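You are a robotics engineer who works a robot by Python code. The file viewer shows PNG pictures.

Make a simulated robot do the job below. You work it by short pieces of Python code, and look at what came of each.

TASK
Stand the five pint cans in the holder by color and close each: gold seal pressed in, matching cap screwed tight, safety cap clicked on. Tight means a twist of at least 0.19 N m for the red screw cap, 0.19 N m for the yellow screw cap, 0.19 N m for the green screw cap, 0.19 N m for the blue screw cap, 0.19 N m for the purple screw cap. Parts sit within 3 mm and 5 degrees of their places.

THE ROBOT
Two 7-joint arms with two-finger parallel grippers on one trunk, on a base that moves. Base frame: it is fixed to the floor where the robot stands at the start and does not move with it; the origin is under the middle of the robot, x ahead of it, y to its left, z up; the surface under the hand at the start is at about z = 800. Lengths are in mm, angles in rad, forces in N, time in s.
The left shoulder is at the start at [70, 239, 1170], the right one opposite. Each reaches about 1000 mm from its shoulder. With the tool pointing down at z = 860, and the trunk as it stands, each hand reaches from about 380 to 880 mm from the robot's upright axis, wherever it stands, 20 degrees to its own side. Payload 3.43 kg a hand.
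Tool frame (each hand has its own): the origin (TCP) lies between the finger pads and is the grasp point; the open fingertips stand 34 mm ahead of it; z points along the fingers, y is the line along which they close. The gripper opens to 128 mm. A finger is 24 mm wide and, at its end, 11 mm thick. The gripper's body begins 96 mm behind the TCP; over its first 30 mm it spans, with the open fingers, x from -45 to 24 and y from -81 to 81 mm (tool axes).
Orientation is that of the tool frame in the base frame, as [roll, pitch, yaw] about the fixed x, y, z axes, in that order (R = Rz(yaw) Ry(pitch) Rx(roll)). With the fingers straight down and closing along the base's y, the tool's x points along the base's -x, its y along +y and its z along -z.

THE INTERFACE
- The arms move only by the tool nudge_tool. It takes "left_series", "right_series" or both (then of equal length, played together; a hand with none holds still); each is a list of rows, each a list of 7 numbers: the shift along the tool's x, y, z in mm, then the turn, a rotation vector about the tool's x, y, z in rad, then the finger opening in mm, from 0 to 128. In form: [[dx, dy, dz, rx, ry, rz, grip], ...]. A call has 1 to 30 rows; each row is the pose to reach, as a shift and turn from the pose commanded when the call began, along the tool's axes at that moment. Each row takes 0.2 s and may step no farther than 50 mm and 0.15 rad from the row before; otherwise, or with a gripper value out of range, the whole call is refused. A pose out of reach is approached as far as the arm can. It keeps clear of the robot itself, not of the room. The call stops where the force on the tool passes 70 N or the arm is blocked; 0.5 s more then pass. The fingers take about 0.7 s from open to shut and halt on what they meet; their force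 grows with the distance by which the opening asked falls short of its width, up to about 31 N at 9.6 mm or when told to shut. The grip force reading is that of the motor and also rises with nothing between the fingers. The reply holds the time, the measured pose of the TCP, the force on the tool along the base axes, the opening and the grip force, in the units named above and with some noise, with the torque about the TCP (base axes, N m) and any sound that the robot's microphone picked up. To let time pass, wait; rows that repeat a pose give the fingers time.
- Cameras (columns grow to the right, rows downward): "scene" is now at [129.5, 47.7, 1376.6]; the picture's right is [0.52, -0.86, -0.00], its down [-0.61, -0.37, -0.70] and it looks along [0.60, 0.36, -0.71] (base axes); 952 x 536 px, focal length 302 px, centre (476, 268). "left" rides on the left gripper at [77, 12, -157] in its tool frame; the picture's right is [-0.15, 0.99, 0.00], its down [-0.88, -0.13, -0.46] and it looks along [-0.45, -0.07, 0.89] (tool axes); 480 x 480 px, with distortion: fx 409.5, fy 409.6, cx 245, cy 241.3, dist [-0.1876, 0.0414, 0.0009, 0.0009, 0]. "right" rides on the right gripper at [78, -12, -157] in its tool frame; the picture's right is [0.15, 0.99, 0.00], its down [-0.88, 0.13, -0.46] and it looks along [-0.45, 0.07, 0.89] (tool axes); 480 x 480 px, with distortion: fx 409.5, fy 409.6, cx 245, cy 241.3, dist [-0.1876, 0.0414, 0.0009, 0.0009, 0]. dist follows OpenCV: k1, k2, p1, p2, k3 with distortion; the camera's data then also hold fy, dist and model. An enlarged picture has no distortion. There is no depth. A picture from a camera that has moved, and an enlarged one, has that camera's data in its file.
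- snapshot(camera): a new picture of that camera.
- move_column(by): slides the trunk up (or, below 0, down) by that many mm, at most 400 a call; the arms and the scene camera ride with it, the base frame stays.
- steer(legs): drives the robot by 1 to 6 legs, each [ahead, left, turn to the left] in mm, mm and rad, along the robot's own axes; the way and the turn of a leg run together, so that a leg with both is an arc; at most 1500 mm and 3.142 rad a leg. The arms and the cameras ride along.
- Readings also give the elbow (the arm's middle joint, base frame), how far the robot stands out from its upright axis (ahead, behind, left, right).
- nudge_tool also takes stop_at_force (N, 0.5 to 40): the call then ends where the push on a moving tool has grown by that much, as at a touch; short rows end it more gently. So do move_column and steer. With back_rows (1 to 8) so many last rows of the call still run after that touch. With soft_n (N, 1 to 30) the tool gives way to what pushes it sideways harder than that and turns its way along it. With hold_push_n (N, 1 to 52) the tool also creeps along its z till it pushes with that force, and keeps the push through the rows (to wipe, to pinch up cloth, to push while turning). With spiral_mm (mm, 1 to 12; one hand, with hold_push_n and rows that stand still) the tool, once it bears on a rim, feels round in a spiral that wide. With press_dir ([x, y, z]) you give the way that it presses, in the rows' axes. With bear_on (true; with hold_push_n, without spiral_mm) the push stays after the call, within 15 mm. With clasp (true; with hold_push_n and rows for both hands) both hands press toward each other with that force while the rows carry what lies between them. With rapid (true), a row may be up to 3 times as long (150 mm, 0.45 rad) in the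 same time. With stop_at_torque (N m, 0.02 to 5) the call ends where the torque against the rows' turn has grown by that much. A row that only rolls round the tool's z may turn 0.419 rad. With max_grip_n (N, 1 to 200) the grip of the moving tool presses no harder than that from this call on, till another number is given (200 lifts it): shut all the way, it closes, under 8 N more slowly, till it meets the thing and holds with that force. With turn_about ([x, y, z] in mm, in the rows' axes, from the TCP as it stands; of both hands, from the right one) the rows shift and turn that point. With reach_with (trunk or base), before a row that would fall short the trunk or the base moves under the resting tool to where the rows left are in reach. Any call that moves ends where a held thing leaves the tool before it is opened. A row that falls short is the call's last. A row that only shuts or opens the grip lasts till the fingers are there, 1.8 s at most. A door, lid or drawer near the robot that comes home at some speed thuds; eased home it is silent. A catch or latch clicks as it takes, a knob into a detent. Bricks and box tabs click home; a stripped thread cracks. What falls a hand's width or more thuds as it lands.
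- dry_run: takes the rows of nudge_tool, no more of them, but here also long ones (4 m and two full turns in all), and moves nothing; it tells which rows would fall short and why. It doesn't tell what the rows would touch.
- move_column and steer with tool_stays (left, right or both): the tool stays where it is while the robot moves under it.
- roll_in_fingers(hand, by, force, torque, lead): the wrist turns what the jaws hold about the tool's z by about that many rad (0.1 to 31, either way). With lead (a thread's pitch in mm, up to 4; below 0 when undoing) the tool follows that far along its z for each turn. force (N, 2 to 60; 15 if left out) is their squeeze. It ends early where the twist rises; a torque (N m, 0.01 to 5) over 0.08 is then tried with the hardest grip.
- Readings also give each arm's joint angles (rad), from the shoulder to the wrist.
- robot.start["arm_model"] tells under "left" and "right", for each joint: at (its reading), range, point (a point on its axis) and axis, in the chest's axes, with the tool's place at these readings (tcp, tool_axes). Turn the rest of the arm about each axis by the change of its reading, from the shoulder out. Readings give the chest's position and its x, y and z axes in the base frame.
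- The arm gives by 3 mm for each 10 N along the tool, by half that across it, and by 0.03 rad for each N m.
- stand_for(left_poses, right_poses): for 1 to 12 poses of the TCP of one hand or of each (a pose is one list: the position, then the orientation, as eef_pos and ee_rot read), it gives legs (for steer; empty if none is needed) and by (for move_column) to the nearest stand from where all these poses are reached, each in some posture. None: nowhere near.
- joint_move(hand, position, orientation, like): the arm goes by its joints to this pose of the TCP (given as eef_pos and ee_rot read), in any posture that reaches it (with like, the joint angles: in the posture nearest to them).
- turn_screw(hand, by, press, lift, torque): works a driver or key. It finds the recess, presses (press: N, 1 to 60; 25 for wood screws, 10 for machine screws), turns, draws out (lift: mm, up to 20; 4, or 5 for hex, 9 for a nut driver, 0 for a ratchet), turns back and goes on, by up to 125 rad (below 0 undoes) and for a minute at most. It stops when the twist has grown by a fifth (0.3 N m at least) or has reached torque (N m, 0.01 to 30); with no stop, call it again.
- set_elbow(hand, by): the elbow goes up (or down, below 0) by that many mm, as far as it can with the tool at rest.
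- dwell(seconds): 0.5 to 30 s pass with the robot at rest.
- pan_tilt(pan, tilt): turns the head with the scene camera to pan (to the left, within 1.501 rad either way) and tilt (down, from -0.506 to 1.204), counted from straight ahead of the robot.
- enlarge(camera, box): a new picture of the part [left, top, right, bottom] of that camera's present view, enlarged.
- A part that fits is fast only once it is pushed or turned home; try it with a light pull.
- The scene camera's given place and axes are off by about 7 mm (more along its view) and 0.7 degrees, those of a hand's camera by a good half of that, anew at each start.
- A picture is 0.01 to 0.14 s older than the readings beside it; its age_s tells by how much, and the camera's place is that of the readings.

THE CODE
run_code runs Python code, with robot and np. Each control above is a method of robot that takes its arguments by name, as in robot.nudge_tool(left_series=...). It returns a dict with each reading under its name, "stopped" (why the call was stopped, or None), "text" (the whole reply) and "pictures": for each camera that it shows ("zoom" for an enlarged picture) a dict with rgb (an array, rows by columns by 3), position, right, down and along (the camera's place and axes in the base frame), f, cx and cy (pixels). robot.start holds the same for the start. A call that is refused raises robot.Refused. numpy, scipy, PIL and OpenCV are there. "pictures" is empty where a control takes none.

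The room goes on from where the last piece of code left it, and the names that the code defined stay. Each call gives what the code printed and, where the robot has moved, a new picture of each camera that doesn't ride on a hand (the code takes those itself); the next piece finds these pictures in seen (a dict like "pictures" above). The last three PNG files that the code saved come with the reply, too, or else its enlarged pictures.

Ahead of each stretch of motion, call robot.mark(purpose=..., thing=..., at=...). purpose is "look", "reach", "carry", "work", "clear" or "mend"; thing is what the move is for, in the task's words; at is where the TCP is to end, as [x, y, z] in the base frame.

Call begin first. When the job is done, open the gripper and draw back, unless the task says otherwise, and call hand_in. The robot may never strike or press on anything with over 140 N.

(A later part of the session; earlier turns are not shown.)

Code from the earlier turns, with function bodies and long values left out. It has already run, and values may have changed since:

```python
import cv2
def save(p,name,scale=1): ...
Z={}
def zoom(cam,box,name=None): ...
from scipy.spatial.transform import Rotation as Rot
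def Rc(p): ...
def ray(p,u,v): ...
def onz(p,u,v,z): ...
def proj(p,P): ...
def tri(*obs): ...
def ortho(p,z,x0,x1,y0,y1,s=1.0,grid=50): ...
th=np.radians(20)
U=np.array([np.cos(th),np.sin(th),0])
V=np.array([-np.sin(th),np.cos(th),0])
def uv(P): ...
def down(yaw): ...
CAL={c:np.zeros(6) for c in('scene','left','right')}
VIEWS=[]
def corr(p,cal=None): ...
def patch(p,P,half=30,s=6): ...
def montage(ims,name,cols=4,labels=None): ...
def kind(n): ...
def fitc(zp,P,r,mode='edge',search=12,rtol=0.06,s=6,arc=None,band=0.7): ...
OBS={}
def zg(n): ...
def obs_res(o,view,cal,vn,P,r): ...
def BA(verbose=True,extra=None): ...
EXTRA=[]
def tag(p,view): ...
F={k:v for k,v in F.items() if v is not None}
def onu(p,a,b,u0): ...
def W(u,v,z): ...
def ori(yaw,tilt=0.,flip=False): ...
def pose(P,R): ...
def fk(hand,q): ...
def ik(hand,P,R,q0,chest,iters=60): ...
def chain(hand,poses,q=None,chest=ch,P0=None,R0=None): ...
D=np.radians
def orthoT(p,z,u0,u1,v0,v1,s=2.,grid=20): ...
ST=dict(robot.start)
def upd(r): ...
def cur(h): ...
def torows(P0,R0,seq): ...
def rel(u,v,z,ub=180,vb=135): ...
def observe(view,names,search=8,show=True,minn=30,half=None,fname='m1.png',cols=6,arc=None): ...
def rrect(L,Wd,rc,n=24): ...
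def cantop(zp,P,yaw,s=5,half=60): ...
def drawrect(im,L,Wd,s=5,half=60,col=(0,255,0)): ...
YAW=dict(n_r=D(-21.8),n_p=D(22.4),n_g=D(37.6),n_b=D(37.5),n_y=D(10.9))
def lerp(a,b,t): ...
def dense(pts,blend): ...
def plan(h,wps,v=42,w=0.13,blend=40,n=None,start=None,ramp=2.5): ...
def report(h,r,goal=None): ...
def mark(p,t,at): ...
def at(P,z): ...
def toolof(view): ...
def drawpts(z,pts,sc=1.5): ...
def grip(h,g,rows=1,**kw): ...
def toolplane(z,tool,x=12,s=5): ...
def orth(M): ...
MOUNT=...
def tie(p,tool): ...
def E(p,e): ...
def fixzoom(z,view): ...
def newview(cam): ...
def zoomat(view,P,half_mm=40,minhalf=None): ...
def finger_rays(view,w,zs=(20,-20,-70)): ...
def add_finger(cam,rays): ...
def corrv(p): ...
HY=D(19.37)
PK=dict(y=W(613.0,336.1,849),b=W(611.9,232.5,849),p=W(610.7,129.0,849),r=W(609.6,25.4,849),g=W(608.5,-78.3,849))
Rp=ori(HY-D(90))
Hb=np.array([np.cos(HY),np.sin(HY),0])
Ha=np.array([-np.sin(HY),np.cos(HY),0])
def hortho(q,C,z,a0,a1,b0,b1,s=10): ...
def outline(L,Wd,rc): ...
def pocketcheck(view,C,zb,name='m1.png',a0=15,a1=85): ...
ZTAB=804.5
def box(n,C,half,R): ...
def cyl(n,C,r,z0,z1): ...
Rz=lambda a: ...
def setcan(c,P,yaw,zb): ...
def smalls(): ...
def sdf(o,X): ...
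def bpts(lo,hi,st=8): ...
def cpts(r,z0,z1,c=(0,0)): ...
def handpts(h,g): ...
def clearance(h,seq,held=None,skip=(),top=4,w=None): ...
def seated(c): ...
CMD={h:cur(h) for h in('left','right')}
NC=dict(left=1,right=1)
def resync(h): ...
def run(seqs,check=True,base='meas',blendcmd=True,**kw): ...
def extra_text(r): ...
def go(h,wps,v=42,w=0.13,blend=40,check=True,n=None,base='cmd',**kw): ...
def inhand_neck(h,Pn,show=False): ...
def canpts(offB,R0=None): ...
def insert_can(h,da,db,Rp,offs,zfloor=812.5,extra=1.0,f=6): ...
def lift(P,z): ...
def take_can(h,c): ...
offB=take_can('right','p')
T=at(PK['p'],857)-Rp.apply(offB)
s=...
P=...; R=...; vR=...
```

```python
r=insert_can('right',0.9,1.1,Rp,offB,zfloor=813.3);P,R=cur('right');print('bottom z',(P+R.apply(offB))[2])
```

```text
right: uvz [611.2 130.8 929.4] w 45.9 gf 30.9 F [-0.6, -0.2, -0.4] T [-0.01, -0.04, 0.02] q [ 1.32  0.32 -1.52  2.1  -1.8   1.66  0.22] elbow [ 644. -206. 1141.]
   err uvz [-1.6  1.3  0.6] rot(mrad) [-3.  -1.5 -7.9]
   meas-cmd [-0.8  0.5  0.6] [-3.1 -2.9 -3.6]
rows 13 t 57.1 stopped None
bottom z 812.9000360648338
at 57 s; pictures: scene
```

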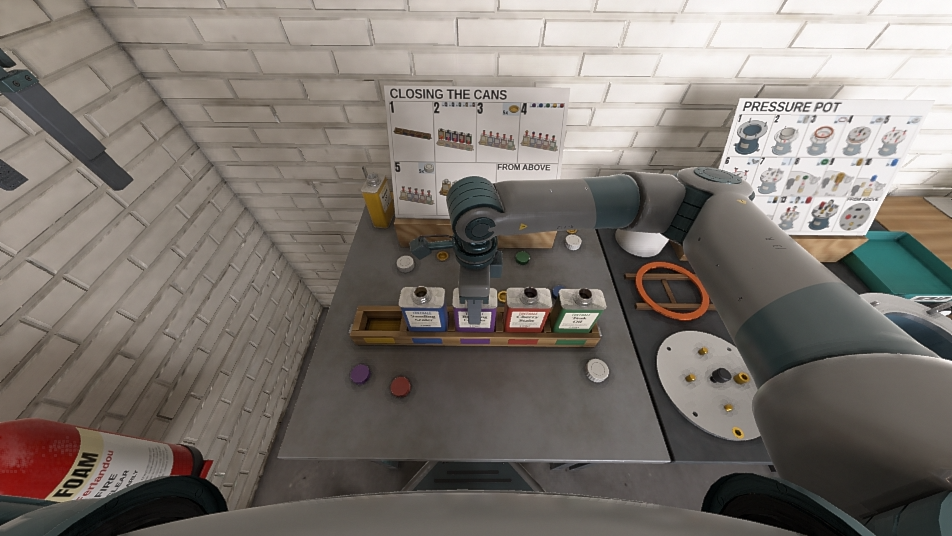

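```python
mark('clear','purple can',at(PK['p'],1020))
r=grip('right',70);setcan('p',PK['p'],HY+D(90),813)
vR=newview('right');_=observe(vR,[seated('p'),'s_a','s_b'],minn=55,show=False)
vS=newview('scene');P,R=cur('right');zh=zoomat(vS,P+[0,0,130],190)
s=plan('right',[(at(CMD['right'][0],1022),None,70),(at(F['s_c'],1022),ori(th),46),lift(F['s_c'],870)],blend=30,w=0.145,start=CMD['right'])
if clearance('right',s)>8:
    mark('reach','gold seal',at(F['s_c'],840))
    r=run({'right':s},base='cmd')
    vR=newview('right');_=observe(vR,['s_c','cap_b','w_3','s_e','cap_g'],minn=50)
    vS=newview('scene');_=observe(vS,['n_G','n_R','n_P','n_B','w_l','cap_r','cap_p','s_d','n_y'],minn=50,show=False)
    BA(['n_G','n_R','n_P','n_B','n_y'])
    zb_=zoomat(vS,W(950,130,1020),290);save(zb_,'c.png')
    im=zh['rgb'].copy()
    for pn,X in handpts('right',70).items():
        for c in proj(corr(zh),P+R.apply(X)): cv2.circle(im,(int(c[0]),int(c[1])),0,(0,255,0),-1)
    save(im,'d.png')
```

```text
right: uvz [612.6 131.  927.2] w 70.0 gf 0.0 F [0.2, -0.2, -0.6] T [0.03, -0.03, 0.02] q [ 1.32  0.32 -1.52  2.1  -1.8   1.66  0.21] elbow [ 639. -206. 1142.]
stopped None
n_P 28 [1.2 2.1] 12.19 66 | s_a 28 [0.4 0.1] 15.8 72 | s_b 28 [-7.8  2.2] 15.05 35 | 
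clear: [((10.7, 0), ('fingers', 'can_p')), ((18.1, 2), ('fingers', 'neck_p')), ((22.0, 5), ('fingers', 'neck_r')), ((23.1, 9), ('fingers', 'neck_g'))]
right: uvz [ 693.4 -162.9  868.3] w 45.9 gf 0.1 F [-0.3, -0.4, 0.8] T [-0.03, -0.02, 0.03] q [ 1.2   0.96 -1.47  1.99 -1.85  1.47 -2.1 ] elbow [ 493. -439. 1148.]
   err uvz [-0.   0.4 -1.7] rot(mrad) [ 3.6  4.  -5.5]
   meas-cmd [-0.   0.3 -1.4] [ 2.9  3.2 -4.4]
rows 19 t 61.9 stopped None
s_c 30 [ 0.4 -0.7] 15.52 65 | cap_b 30 [ 0.5 -1.3] 18.24 40 | w_3 30 [7.6 6.8] 12.97 34 | s_e 30 [ 6. -2.] 15.18 44 | cap_g 30 [-0.1 -2.5] 18.55 40 | 
n_G 31 [0.4 0.5] 12.22 69 | n_R 31 [2.9 1.3] 12.19 69 | n_P 31 [1.1 2.4] 12.19 71 | n_B 31 [0.7 0.4] 12.2 72 | w_l 31 [0.3 0.7] 13.47 72 | cap_r 31 [-0. -0.] 18.93 52 | cap_p 31 [0.3 0.6] 18.47 57 | s_d 31 [0.2 0.7] 16.12 65 | n_y 31 [0.5 1.1] 12.26 58 | 
cost 96.9 nobs 363
scene [ 4.3  -0.5  -7.06] [-9.    5.43  1.04] sd [0.93 1.41 1.63 1.57 1.66 1.59]
left [ 0.68  2.79 -0.74] [ 5.36  0.44 -5.78] sd [0.96 1.31 1.79 1.89 1.7  1.64]
right [-0.34 -3.48  2.17] [-2.25 -2.41  3.03] sd [0.18 0.91 1.7  0.94 0.9  1.17]
{'N': (965.5, 1.9), 'cap': (818.5, 1.9), 'n': (956.9, 1.9), 's': (810.7, 1.9), 'w': (823.7, 1.9)} {'cap': 18.69, 'n': 12.23, 's': 15.8, 'w': 13.49}
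n_B [496.57 429.59 965.52] [0.35 0.36] [613.55 233.85]
n_G [599.69 134.75 965.52] [0.36 0.3 ] [609.61 -78.48]
n_P [530.64 332.07 965.52] [0.32 0.33] [612.21 130.55]
n_R [566.61 233.12 965.52] [0.32 0.29] [612.17  25.27]
n_y [788.65 719.44 956.86] [0.64 0.64] [987.15 406.32]
at 62 s; pictures: scene, m1.png, c.png, d.png
```

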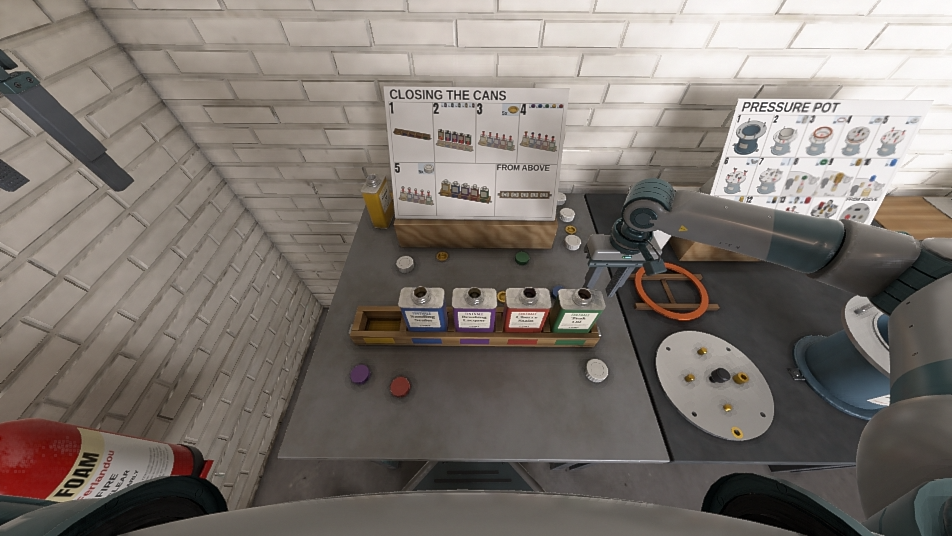

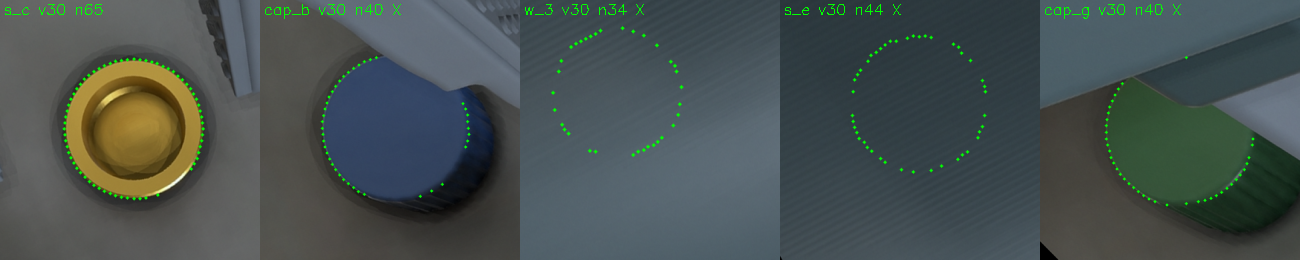

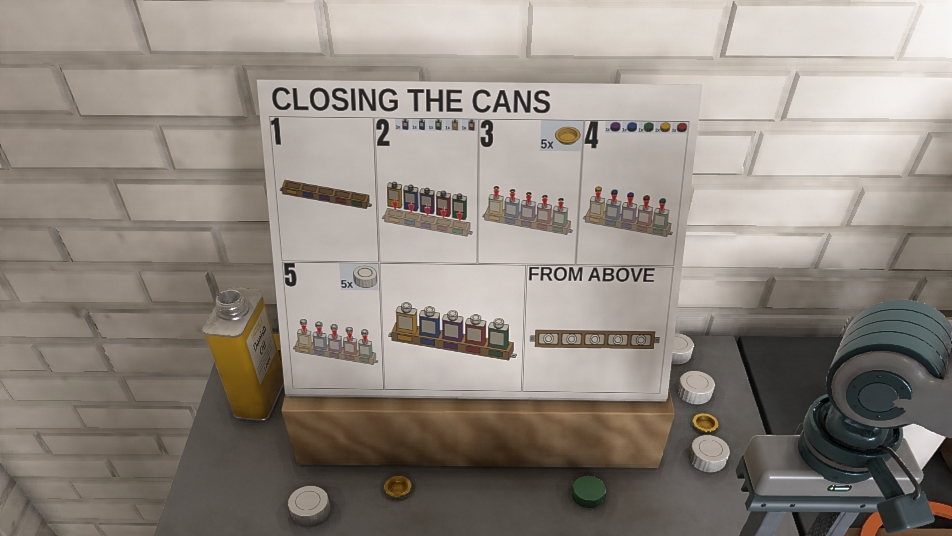

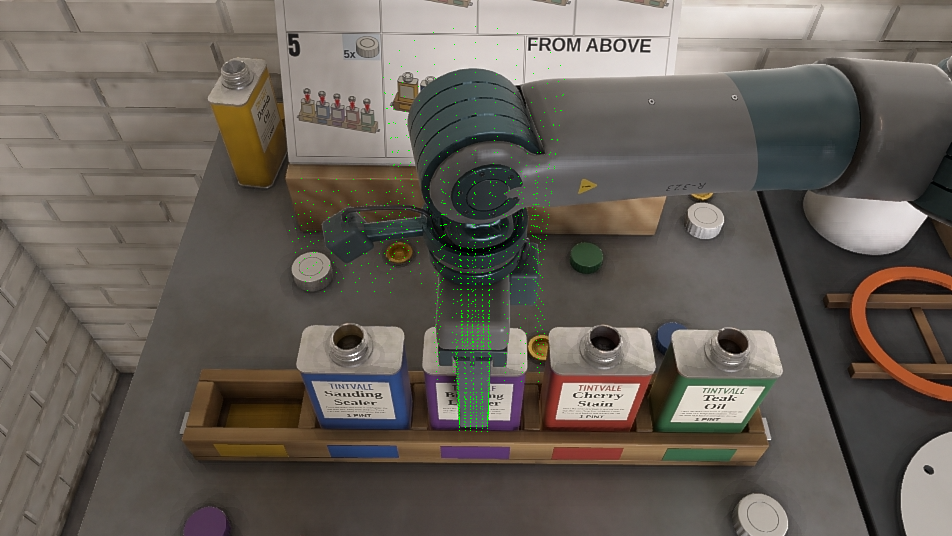

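```python
c_=corrv(zb_);b1=corrv(tag(Z['b1'],VIEWS[0]));b2=corrv(tag(Z['b2'],VIEWS[0]));s0=corrv(VIEWS[0]);r5=corrv(VIEWS[5])
for n,ob in dict(TL=[(c_,257,80),(s0,415,74)],TR=[(c_,701,84),(b1,938,40)],BL=[(c_,286,394),(b2,3,380),(r5,366.5,262)],BR=[(c_,669,399),(b2,903,485)]).items():
    X,e=tri(*ob);print(n,uv(X),e)
for a,b in[(295,465),(658,467),(690,335),(760,336),(215,362)]: print(uv(onz(c_,a,b,ZTAB)))
l4=corrv(VIEWS[4]);print('wall foot',uv(onz(l4,212,222,0)),uv(onz(l4,346,207,0)),uv(onz(l4,340,50,0)))
def handpts(h,g):
    g=g/2;fin=np.concatenate([bpts([-12,sg*g,-11],[12,sg*(g+12),34],6) for sg in(1,-1)]+[bpts([-12,sg*g,-96],[12,sg*(g+18),-11]) for sg in(1,-1)])
    body=np.r_[bpts([-24,-72,-150],[24,72,-96],10),bpts([-45,-35,-150],[-24,35,-96],10),cpts(42,-285,-150)]
    cam=bpts([58,MOUNT[h][0][1]-20,-200],[108,MOUNT[h][0][1]+20,-146],12)
    return dict(fingers=fin,body=body,cam=cam)
vL=newview('left');_=observe(vL,['cap_p','s_d'],minn=50,show=False)
fr=finger_rays(VIEWS[1],128.3,(22,10,-2))
```

```text
TL [1032.03  334.25 1163.06] [0.5, 0.5]
TR [1038.06  -83.93 1159.07] [0.1, 0.1]
BL [888.05 338.19 901.42] [1.0, 0.7, 0.4]
BR [880.2  -81.47 902.3 ] [1.0, 1.0]
[871.32 344.3  804.5 ]
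[868.54 -88.02 804.5 ]
[1115.18 -171.32  804.5 ]
[1113.25 -269.15  804.5 ]
[1056.5   480.06  804.5 ]
wall foot [1144.62  461.18    0.  ] [1151.14  958.89    0.  ] [601.7  967.31   0.  ]
cap_p 32 [-0.1 -1. ] 18.36 58 | s_d 32 [-0.  -0.3] 16.06 69 | 
22 -66.7; 22 69.8; 10 -66.5; 10 63.5; -2 -66.45; -2 61.65;
at 62 s; pictures: 331_zoom.png, 332_zoom.png
```

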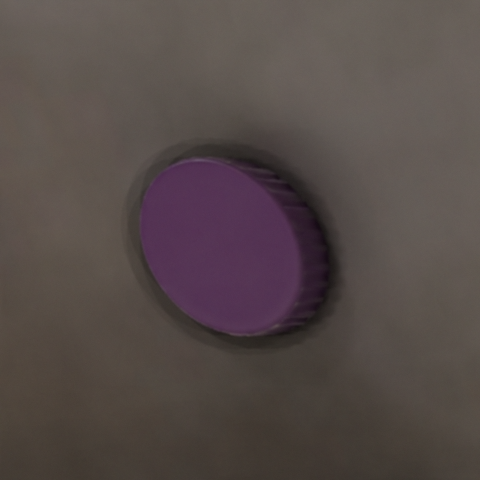

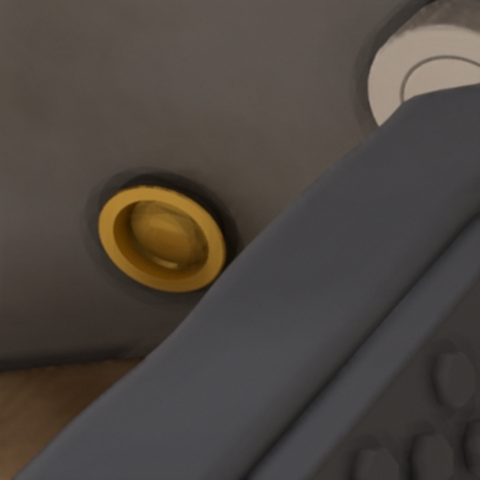

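```python
box('block',W(985,128,851),[116,216,47],Rz(th));box('board',W(962,127,1030.5),[4,212,151],Rz(th)*Rot.from_euler('y',D(30)))
box('wall',W(1195,0,1200),[50,2000,1200],Rz(th));setcan('y',F['n_y'],YAW['n_y'],ZTAB);smalls()
ey=np.array([np.cos(YAW['n_y']),np.sin(YAW['n_y']),0])
for t in(25,30,35,40,45):
    for o in(0,12):
        print(t,o,end=' ');clearance('left',[(at(F['n_y'],918)-ey*o,ori(YAW['n_y'],D(t)),70)],skip=('can_y','neck_y'),top=3)
def chest(): return np.array(ST['chest position']),np.array(ST['chest axes']).T
ch=chest()
t=D(40);Ry=ori(YAW['n_y'],t);G=at(F['n_y'],918)-ey*10;Pre=G-Ry.apply([0,0,115])
print(uv(Pre))
qL=np.array([1.45,0.75,-1.4,1.9,1.3,-1.2,0.7])
q=chain('left',[('pre',Pre,Ry),('G',G,Ry),('lift',at(G,995),Ry),('pk',at(PK['y'],975)+Ha*10,ori(HY-D(90),t)),('pk',at(PK['y'],927)+Ha*10,ori(HY-D(90),t))],qL,ch)
qpre,e,_=ik('left',Pre,Ry,qL,ch);print(qpre,e)
q0=np.array(ST['left_joint angles'])
for s_ in np.linspace(0,1,9):
    p,r_,pts,_=fk('left',q0+(qpre-q0)*s_);print(uv(ch[1]@p+ch[0]).round(),uv(ch[1]@pts[3]+ch[0]).round(),uv(ch[1]@r_[:,2]).round(2))
```

```text
25 0 clear: [((-0.5, 0), ('body', 'board')), ((11.9, 0), ('fingers', 'block')), ((19.2, 0), ('fingers', 'board'))]
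25 12 clear: [((3.0, 0), ('body', 'board')), ((13.8, 0), ('fingers', 'block')), ((20.4, 0), ('fingers', 'board'))]
30 0 clear: [((0.5, 0), ('body', 'board')), ((11.6, 0), ('fingers', 'block')), ((20.0, 0), ('fingers', 'board'))]
30 12 clear: [((9.3, 0), ('body', 'board')), ((13.5, 0), ('fingers', 'block')), ((21.0, 0), ('fingers', 'board'))]
35 0 clear: [((4.7, 0), ('body', 'board')), ((11.3, 0), ('fingers', 'block')), ((20.7, 0), ('fingers', 'board'))]
35 12 clear: [((13.2, 0), ('fingers', 'block')), ((15.0, 0), ('body', 'board')), ((21.4, 0), ('fingers', 'board'))]
40 0 clear: [((9.8, 0), ('body', 'board')), ((11.1, 0), ('fingers', 'block')), ((21.1, 0), ('fingers', 'board'))]
40 12 clear: [((13.0, 0), ('fingers', 'block')), ((20.2, 0), ('body', 'board')), ((22.0, 0), ('fingers', 'board'))]
45 0 clear: [((11.3, 0), ('fingers', 'block')), ((14.4, 0), ('body', 'board')), ((21.8, 0), ('fingers', 'board'))]
45 12 clear: [((13.2, 0), ('fingers', 'block')), ((22.4, 0), ('fingers', 'board')), ((24.8, 0), ('body', 'board'))]
[ 904.29  419.59 1006.1 ]
left pre err 0 [ 1.35  0.9  -1.42  1.81  0.92 -1.08  0.87] elbow [ 520.  687. 1189.]
left G err 0 [ 1.26  0.73 -1.46  1.48  0.88 -0.9   0.78] elbow [ 560.  634. 1146.]
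left lift err 0 [ 1.37  0.75 -1.43  1.53  0.98 -1.01  0.74] elbow [ 563.  642. 1184.]
left pk err 0 [ 1.27  1.21 -1.49  2.21  1.83 -0.91 -0.76] elbow [ 407.  762. 1196.]
left pk err 0 [ 1.19  1.19 -1.54  2.17  1.77 -0.84 -0.81] elbow [ 410.  758. 1178.]
[ 1.36  0.9  -1.43  1.81  0.92 -1.08  0.87] 0.002281377518616642
[ 622.  655. 1231.] [ 297.  749. 1442.] [ 0.  0. -1.]
[ 617.  713. 1184.] [ 263.  776. 1388.] [ 0.1  -0.02 -1.  ]
[ 623.  743. 1124.] [ 250.  793. 1327.] [ 0.17 -0.03 -0.99]
[ 648.  742. 1063.] [ 260.  800. 1266.] [ 0.23 -0.06 -0.97]
[ 691.  713. 1010.] [ 291.  796. 1213.] [ 0.29 -0.07 -0.95]
[745. 659. 976.] [ 339.  782. 1175.] [ 0.36 -0.08 -0.93]
[805. 587. 965.] [ 399.  758. 1157.] [ 0.44 -0.09 -0.89]
[860. 505. 976.] [ 462.  727. 1162.] [ 0.53 -0.09 -0.84]
[ 904.  420. 1006.] [ 520.  688. 1189.] [ 0.63 -0.1  -0.77]
at 62 s; pictures: none, as the robot has not moved
```

```python
Pre=G-Ry.apply([0,0,180])+V*8
qpre,e,_=ik('left',Pre,Ry,qL,ch);print(uv(Pre),qpre,e)
sq=[]
for s_ in np.linspace(0,1,15):
    p,r_,pts,_=fk('left',q0+(qpre-q0)*s_);sq.append((ch[1]@p+ch[0],Rot.from_matrix(ch[1]@r_),128))
print([uv(x[0]).round().tolist() for x in sq[::2]])
if clearance('left',sq)>25:
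    mark('reach','yellow can',G)
    pp=pose(Pre,Ry)
    r=upd(robot.joint_move(hand='left',position=pp[:3],orientation=pp[3:],like=[float(x) for x in qpre]))
    report('left',r,(Pre,Ry));print(r['stopped'],r['time_s']);extra_text(r);CMD['left']=(Pre,Ry);NC['left']=3
    vL=newview('left');save(vL,'L.png',2)
    _=observe(vL,['n_y','w_l','s_d'],minn=50)
```

```text
[ 863.03  434.2  1055.89] [ 1.43  0.99 -1.4   1.96  0.99 -1.17  0.89] 0.001146155702998168
[[622.0, 655.0, 1231.0], [612.0, 712.0, 1183.0], [620.0, 734.0, 1123.0], [651.0, 720.0, 1065.0], [702.0, 675.0, 1025.0], [762.0, 605.0, 1010.0], [819.0, 522.0, 1022.0], [863.0, 434.0, 1056.0]]
clear: [((70.8, 14), ('fingers', 'board')), ((111.2, 13), ('fingers', 'can_y')), ((122.2, 13), ('fingers', 'neck_y')), ((124.4, 13), ('fingers', 'block'))]
left: uvz [ 862.8  435.5 1055.8] w 128.3 gf 0.1 F [0.2, 0.3, 0.1] T [-0.02, 0.02, -0.01] q [ 1.38  0.99 -1.34  1.98  0.98 -1.2   0.88] elbow [ 492.  713. 1207.]
   err uvz [-0.3  1.3 -0.1] rot(mrad) [-4.4  4.9 -0.9]
None 67.5
n_y 33 [-7.5 -0.6] 12.29 57 |
at 67 s; pictures: scene, L.png, m1.png
```

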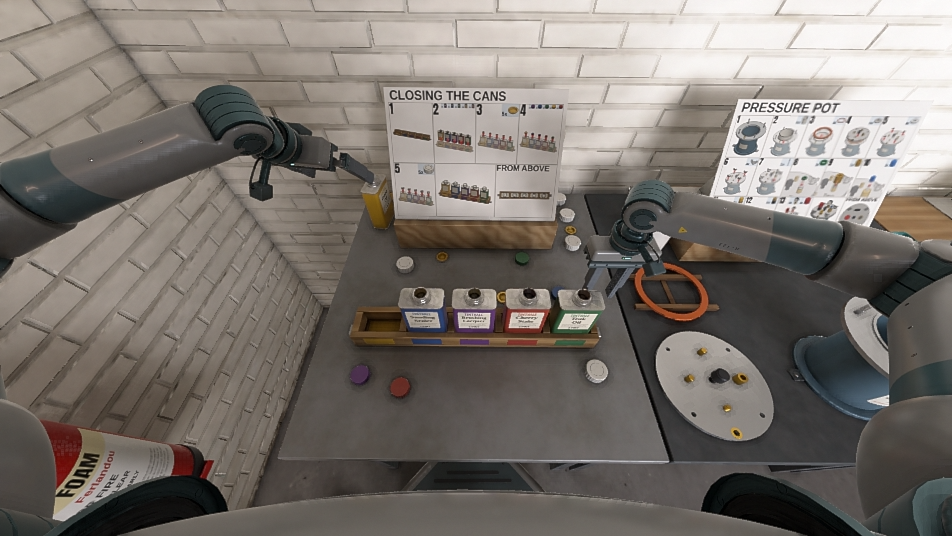

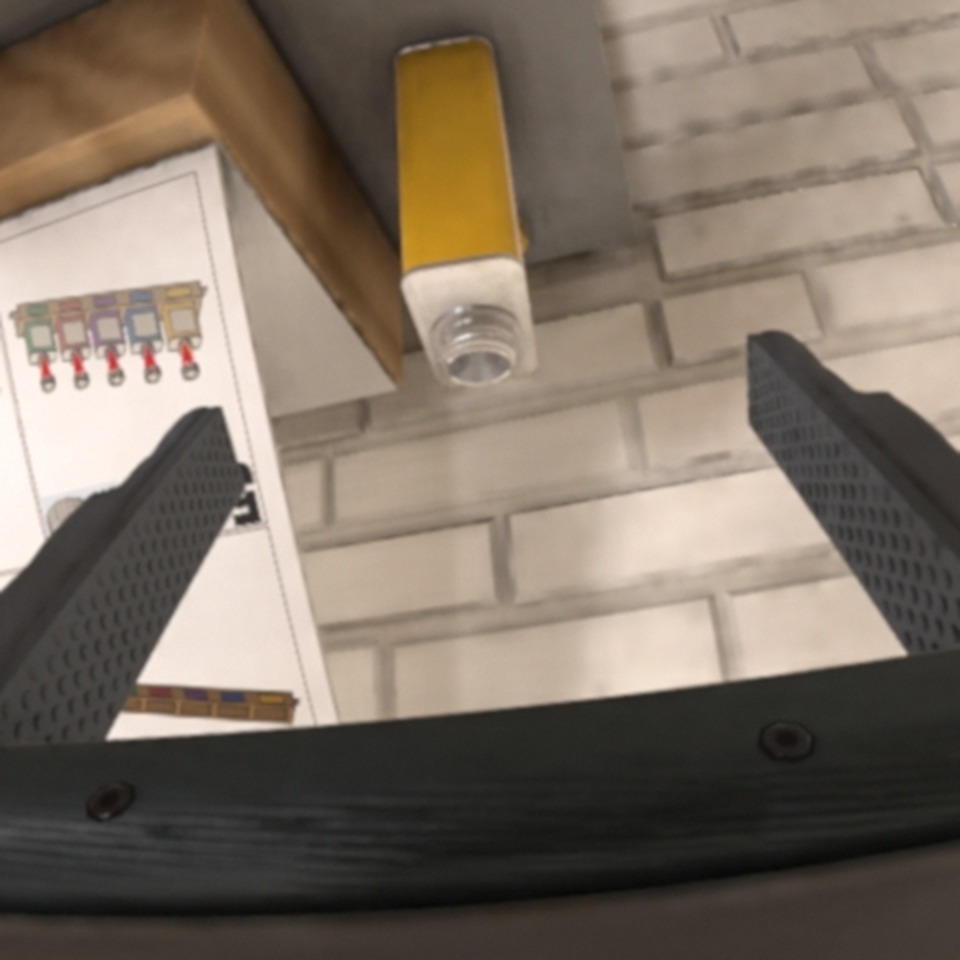

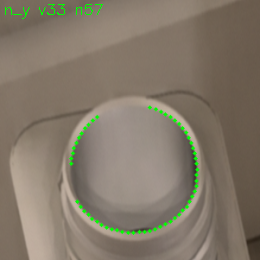

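```python
OBS['n_y',33]['sig']=2
P,R=cur('left')
za=zoomat(vL,P+R.apply([12,-64,8]),30);zb=zoomat(vL,P+R.apply([12,64,8]),30)
def tp2(z,tool,y0,y1,s=12,z0=-30,z1=42,x=12):
    P,R=tool;ys=np.arange(y0,y1,1/s);zs=np.arange(z1,z0,-1/s);B,A=np.meshgrid(zs,ys,indexing='ij')
    X=P+R.apply(np.stack([np.full_like(A,x),A,B],-1).reshape(-1,3)).reshape(A.shape+(3,))
    m=proj(corr(z),X).astype(np.float32);im=cv2.remap(np.ascontiguousarray(z['rgb']),m[...,0],m[...,1],cv2.INTER_CUBIC)
    im=np.clip(im.astype(float)*3,0,255).astype(np.uint8)
    for y in range(int(np.ceil(y0/5))*5,int(y1),5): im[::8,int((y-y0)*s)]=(0,255,0);cv2.putText(im,str(y),(int((y-y0)*s),12),0,0.4,(255,0,0),1)
    for zz in(34,0,-10): im[int((z1-zz)*s),::8]=(0,255,0)
    return im
montage([tp2(za,(P,R),-85,-55),tp2(zb,(P,R),55,85)],'m1.png',2)
z=zoomat(vL,at(F['n_y'],900),90);save(z,'c.png',2)
```

```text
at 67 s; pictures: m1.png, c.png
```

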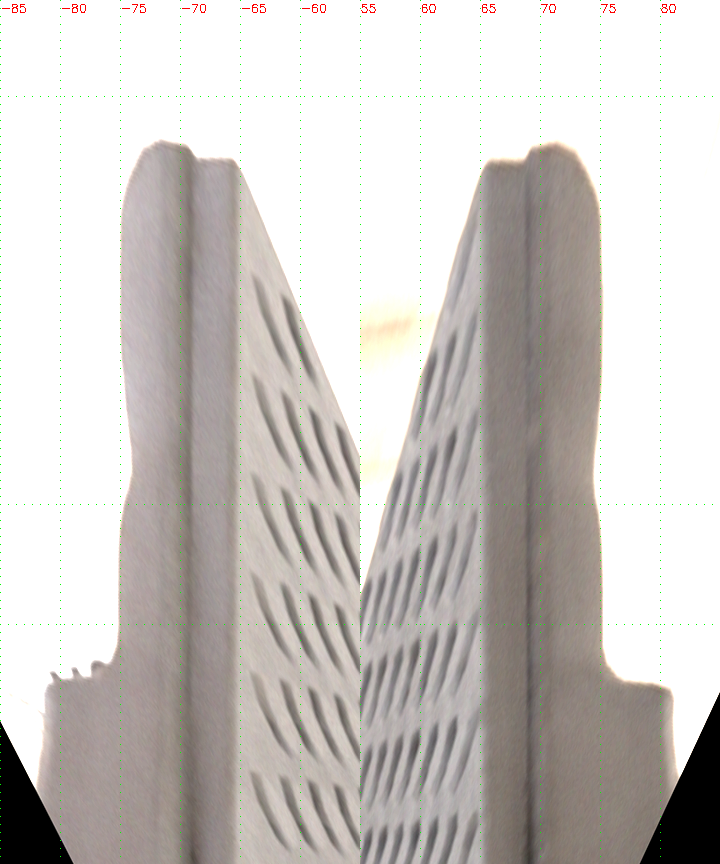

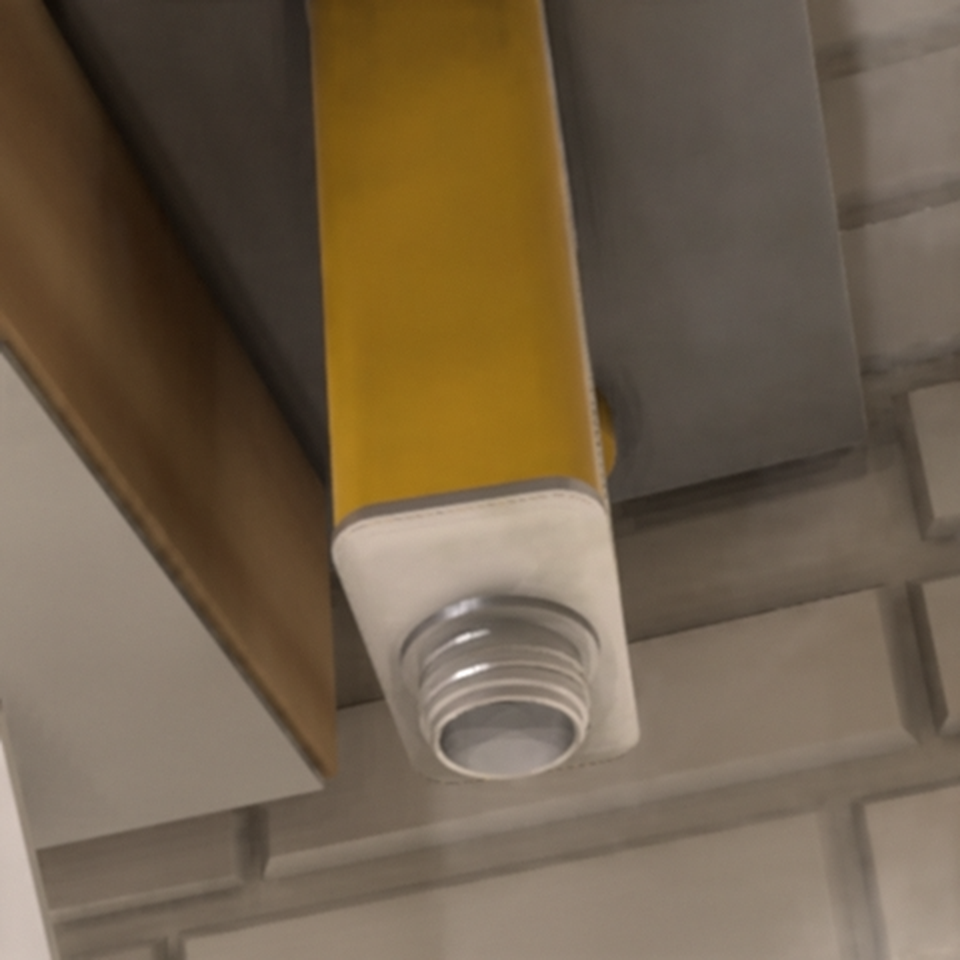

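```python
def toolray(view,X):
    P,R=view['tool'];q=corr(view);d=(P+R.apply(X)-q['position'])@Rc(q);return d/np.linalg.norm(d)
frL=np.array([[toolray(vL,[12,-65.3,z]),toolray(vL,[12,65.35,z])] for z in(20,-25)]);add_finger('left',frL)
tipL=np.array([toolray(vL,[12,-67,28.7]),toolray(vL,[12,67,28.6]),toolray(vL,[12,-79,-14.6]),toolray(vL,[12,79,-15.0])])
Pr,Rr=cur('right');vR=newview('right')
za=zoomat(vR,Pr+Rr.apply([12,-28,8]),30);zb=zoomat(vR,Pr+Rr.apply([12,28,8]),30)
montage([tp2(za,(Pr,Rr),-45,-15),tp2(zb,(Pr,Rr),15,45)],'m1.png',2);print(ST['right_width'])
```

```text
45.9
at 67 s; pictures: m1.png
```

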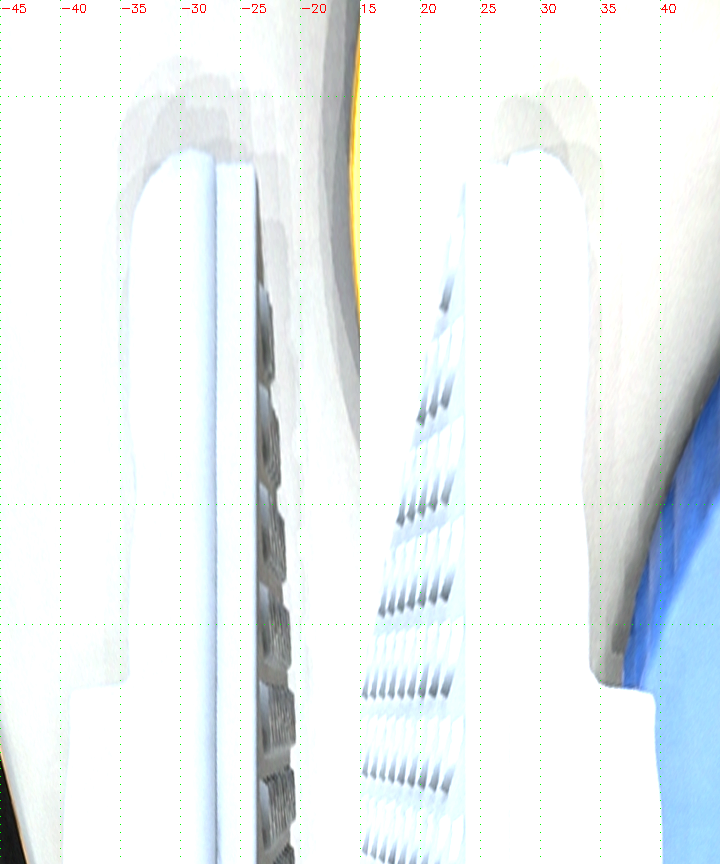

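```python
tipR=np.array([toolray(vR,[12,-25.5,28.4]),toolray(vR,[12,25.5,28.4]),toolray(vR,[12,-37.5,-15.3]),toolray(vR,[12,37.5,-15.3])])
def hitx(cam,c,rays,x=11.5):
    t,M=MOUNT[cam];O=t+M@c[:3];Dm=rays@(M@Rot.from_rotvec(c[3:]).as_matrix()).T;return O+Dm*((x-O[0])/Dm[...,0])[...,None]
EXTRA.append((lambda cl,cr:(hitx('left',cl,tipL)[:,2]-hitx('right',cr,tipR)[:,2])/0.7,[('c','left'),('c','right')]))
BA(['n_y'])
print(hitx('left',CAL['left'],tipL),hitx('right',CAL['right'],tipR))
setcan('y',F['n_y'],YAW['n_y'],ZTAB)
G=at(F['n_y'],918)-ey*10
s=plan('left',[(G-Ry.apply([0,0,110]),Ry,68),(G,Ry,68)],v=36,blend=20,start=CMD['left'])
if clearance('left',s)>8:
    r=run({'left':s},base='cmd')
    vL=newview('left');save(vL,'L.png',2)
    _=observe(vL,['n_y'],minn=100,search=12)
    P,R=cur('left');print('neck in tool',R.inv().apply(_['n_y']['c']-P),'expected',R.inv().apply(F['n_y']-P))
```

```text
cost 109.9 nobs 372
scene [ 4.65  2.03 -3.72] [-9.2   4.97  0.41] sd [0.89 1.14 1.15 1.55 1.62 1.54]
left [0.58 1.28 3.12] [ 5.75  0.6  -6.12] sd [0.32 0.73 1.21 1.52 1.42 1.11]
right [-0.41 -5.24  6.03] [-2.13 -2.06  2.27] sd [0.17 0.69 1.09 0.92 0.86 1.07]
{'N': (961.3, 1.3), 'cap': (814.3, 1.3), 'n': (952.6, 1.2), 's': (806.4, 1.3), 'w': (819.4, 1.3)} {'cap': 18.68, 'n': 12.23, 's': 15.8, 'w': 13.49}
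n_y [788.22 719.43 952.59] [0.6  0.52] [986.75 406.46]
[[ 11.5  -67.32  33.32]
 [ 11.5   67.06  33.37]
 [ 11.5  -79.32 -10.14]
 [ 11.5   79.09 -10.41]] [[ 11.5  -25.55  33.49]
 [ 11.5   25.71  33.61]
 [ 11.5  -37.6  -10.45]
 [ 11.5   37.78 -10.31]]
clear: [((11.0, 7), ('fingers', 'can_y')), ((13.8, 7), ('fingers', 'block')), ((18.9, 7), ('body', 'board')), ((20.1, 6), ('fingers', 'neck_y'))]
left: uvz [976.5 407.5 918.6] w 67.7 gf 0.2 F [0.2, -0.6, 0.0] T [-0.01, 0.0, -0.02] q [ 1.24  0.74 -1.42  1.5   0.86 -0.93  0.77] elbow [ 557.  637. 1140.]
   err uvz [-0.4 -0.5  0.6] rot(mrad) [ 4.9  3.4 -1.1]
   meas-cmd [-0.3 -0.4  0.5] [ 3.7  2.5 -0.8]
rows 8 t 69.5 stopped None
n_y 35 [-5.2 -1.2] 11.41 53 | 
neck in tool [-25.56   0.59 -22.94] expected [-29.67   0.75 -19.52]
at 70 s; pictures: scene, L.png, m1.png
```

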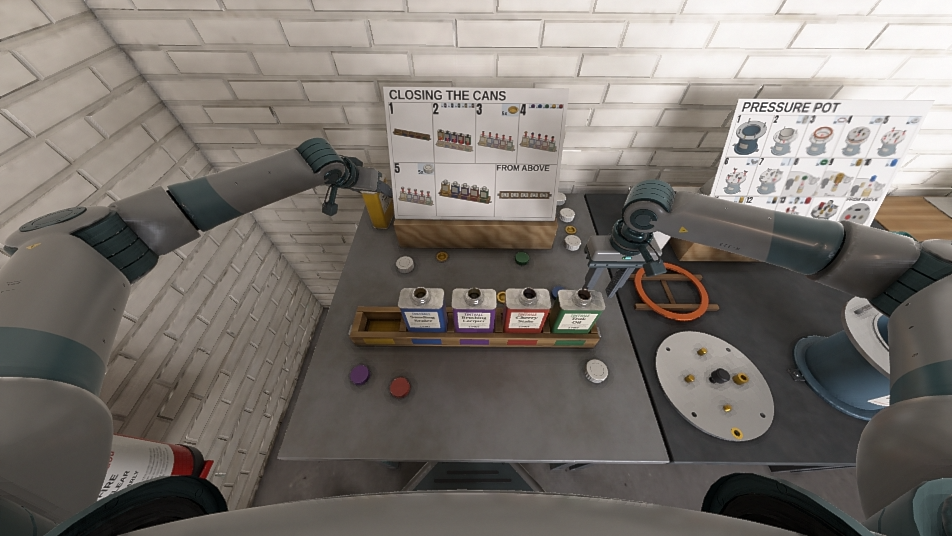

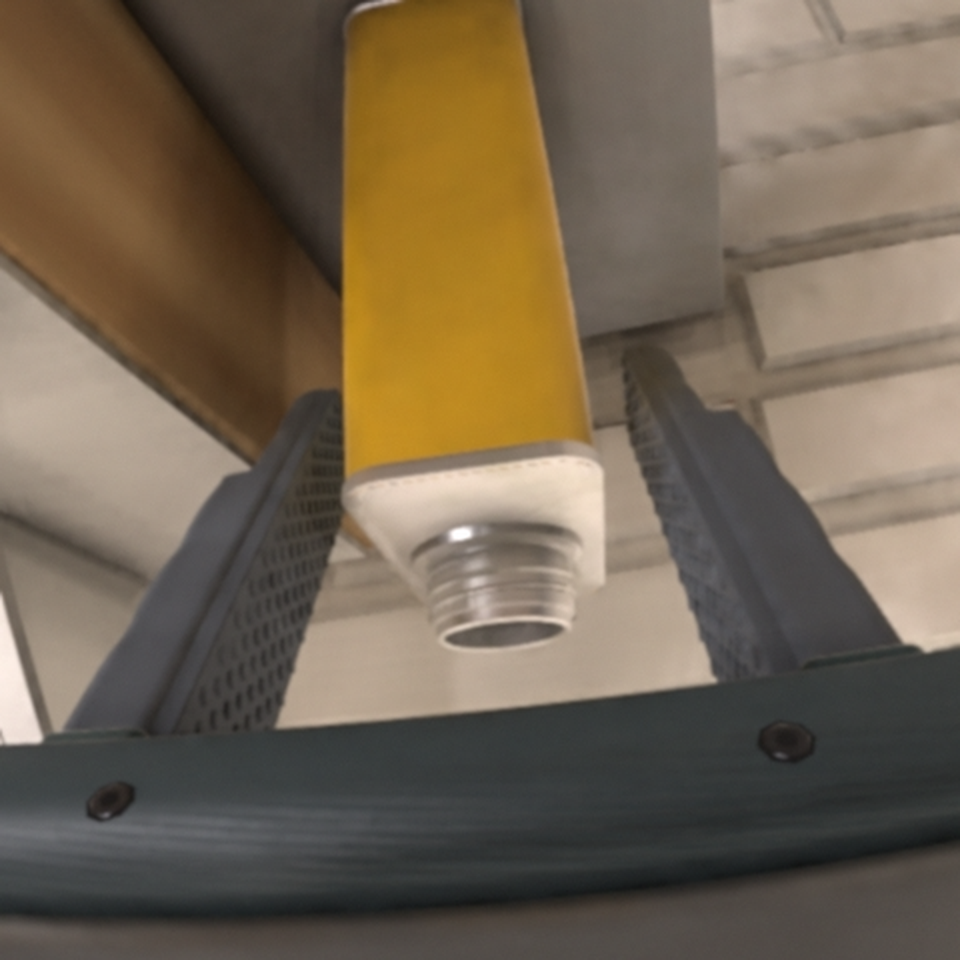

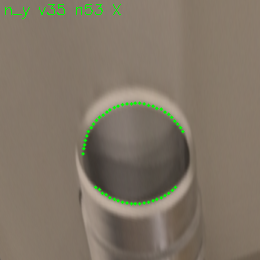

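```python
ZTAB=800.2;ZH=844.7;ZFL=809.0
for c in PK: PK[c]=at(PK[c],ZH)+U*1.0
for c in 'gbrp':
    PKc=at(F['n_'+c.upper()],ZH);setcan(c,PKc,HY+D(90),ZFL)
box('holder',at(PK['p'],(ZH+ZTAB)/2),[37,267,22.3],Rz(HY));box('table',W(742,0,ZTAB-20),[376,900,20],Rz(th))
box('block',W(985,128,847),[116,216,47],Rz(th));box('board',W(962,127,1026.5),[4,212,151],Rz(th)*Rot.from_euler('y',D(30)));smalls()
r=grip('left',0)
P,R=cur('left');offB=R.inv().apply(at(F['n_y'],ZTAB)-P);print(offB);offB[1]=0
Rpy=ori(HY-D(90),D(40));Rcan=R.inv()*Rz(YAW['n_y'])
# keep the can exactly upright: use the grasp's own pitch
pitch=(Ry.inv()*R).as_rotvec()[1];Rpy=Rpy*Rot.from_rotvec([0,pitch,0])
T=at(PK['y'],ZH+8)-Rpy.apply(offB);P=CMD['left'][0];zc=T[2]+18
s=plan('left',[(at(P,950)-U*10,None),(W(850,430,zc),None),(at(T,zc)+Ha*25+Hb*30,Rpy),(at(T,zc),Rpy),(T,None)],v=38,w=0.14,blend=[18,50,20,12],start=CMD['left'])
if clearance('left',s,canpts(offB,Rcan),skip=('can_y','neck_y',('held','table')),w=46,top=6)>6:
    mark('carry','yellow can',at(T,928))
    r=run({'left':s},base='cmd')
    vL=newview('left');save(vL,'L.png',2);vS=newview('scene')
    P,R=cur('left');B=P+R.apply(offB);print('predicted bottom a,b,z',(B-PK['y'])@Ha,(B-PK['y'])@Hb,B[2])
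    z=zoomat(vS,PK['y'],75);save(z,'c.png')
```

```text
left: uvz [976.9 407.8 918.3] w 45.9 gf 31.3 F [-0.8, 1.0, -0.5] T [0.0, -0.01, -0.01] q [ 1.24  0.73 -1.42  1.5   0.86 -0.93  0.77] elbow [ 557.  637. 1140.]
stopped None
[67.99  0.03 97.08]
clear: [((7.9, 17), ('held', 'holder')), ((16.4, 17), ('held', 'can_b')), ((26.1, 0), ('body', 'board')), ((26.4, 0), ('fingers', 'block')), ((31.6, 1), ('fingers', 'board')), ((32.9, 0), ('held', 'block'))]
left: uvz [614.6 348.6 971. ] w 45.9 gf 30.8 F [0.2, 0.4, -3.5] T [0.01, 0.02, 0.04] q [ 1.23  1.22 -1.45  2.22  1.81 -0.92 -0.74] elbow [ 405.  766. 1190.]
   err uvz [0.5 2.6 0.2] rot(mrad) [1.  1.2 2.1]
   meas-cmd [0.4 2.1 0.2] [0.8 1.  1.7]
rows 18 t 74.9 stopped None
predicted bottom a,b,z 2.691926578112155 0.33807095086938455 852.8898918484863
at 75 s; pictures: scene, L.png, c.png
```

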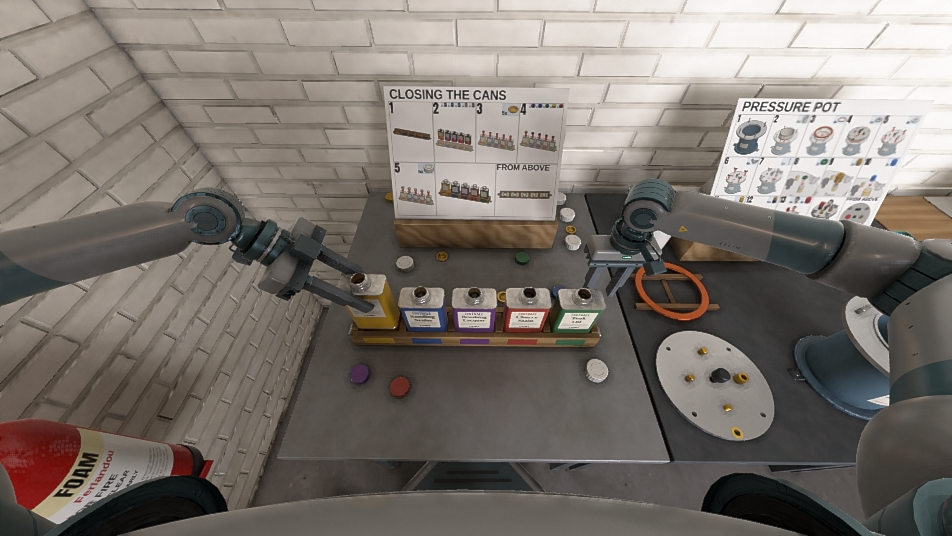

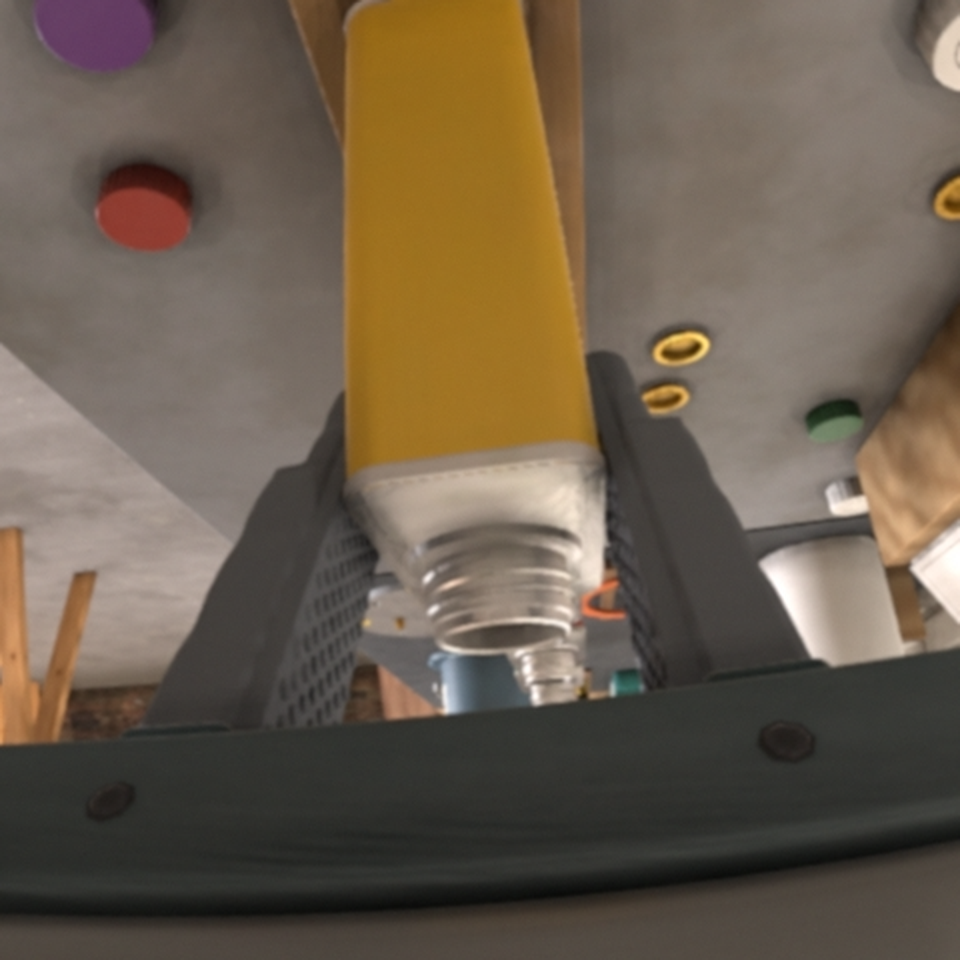

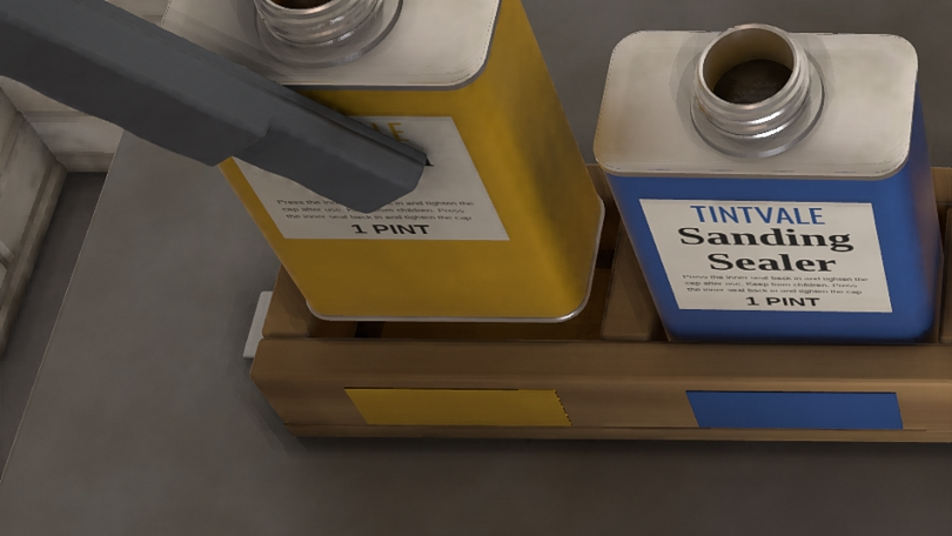

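```python
def pocketcheck2(z,C,zb,a0,a1,b0=-42,b1=42,s=6):
    q=corr(z);ims=[]
    for zz,ol in((ZH,np.r_[outline(88.4,47.5,.1),outline(560,73.5,.1)]),(zb,outline(86,45.8,8))):
        im=hortho(q,C,zz,a0,a1,b0,b1,s);im=np.clip(im*1.5,0,255).astype(np.uint8)
        for a,b in ol: cv2.circle(im,(int(round((b-b0)*s)),int(round((a1-a)*s))),1,(0,255,255),-1)
        ims.append(im)
    return ims
montage(pocketcheck2(z,PK['y'],B[2]+1,-65,65,s=8),'m1.png',2)
zl=zoomat(vL,PK['y']+Ha*20,50)
montage(pocketcheck2(zl,PK['y'],B[2]+1,-20,55,s=8),'m2.png',2)
_=observe(vL,['cap_r','s_a'],minn=45,show=False)
```

```text
cap_r 36 [0.  2.2] 18.09 53 | s_a 36 [0.6 1.5] 15.8 55 |
at 75 s; pictures: m1.png, m2.png
```

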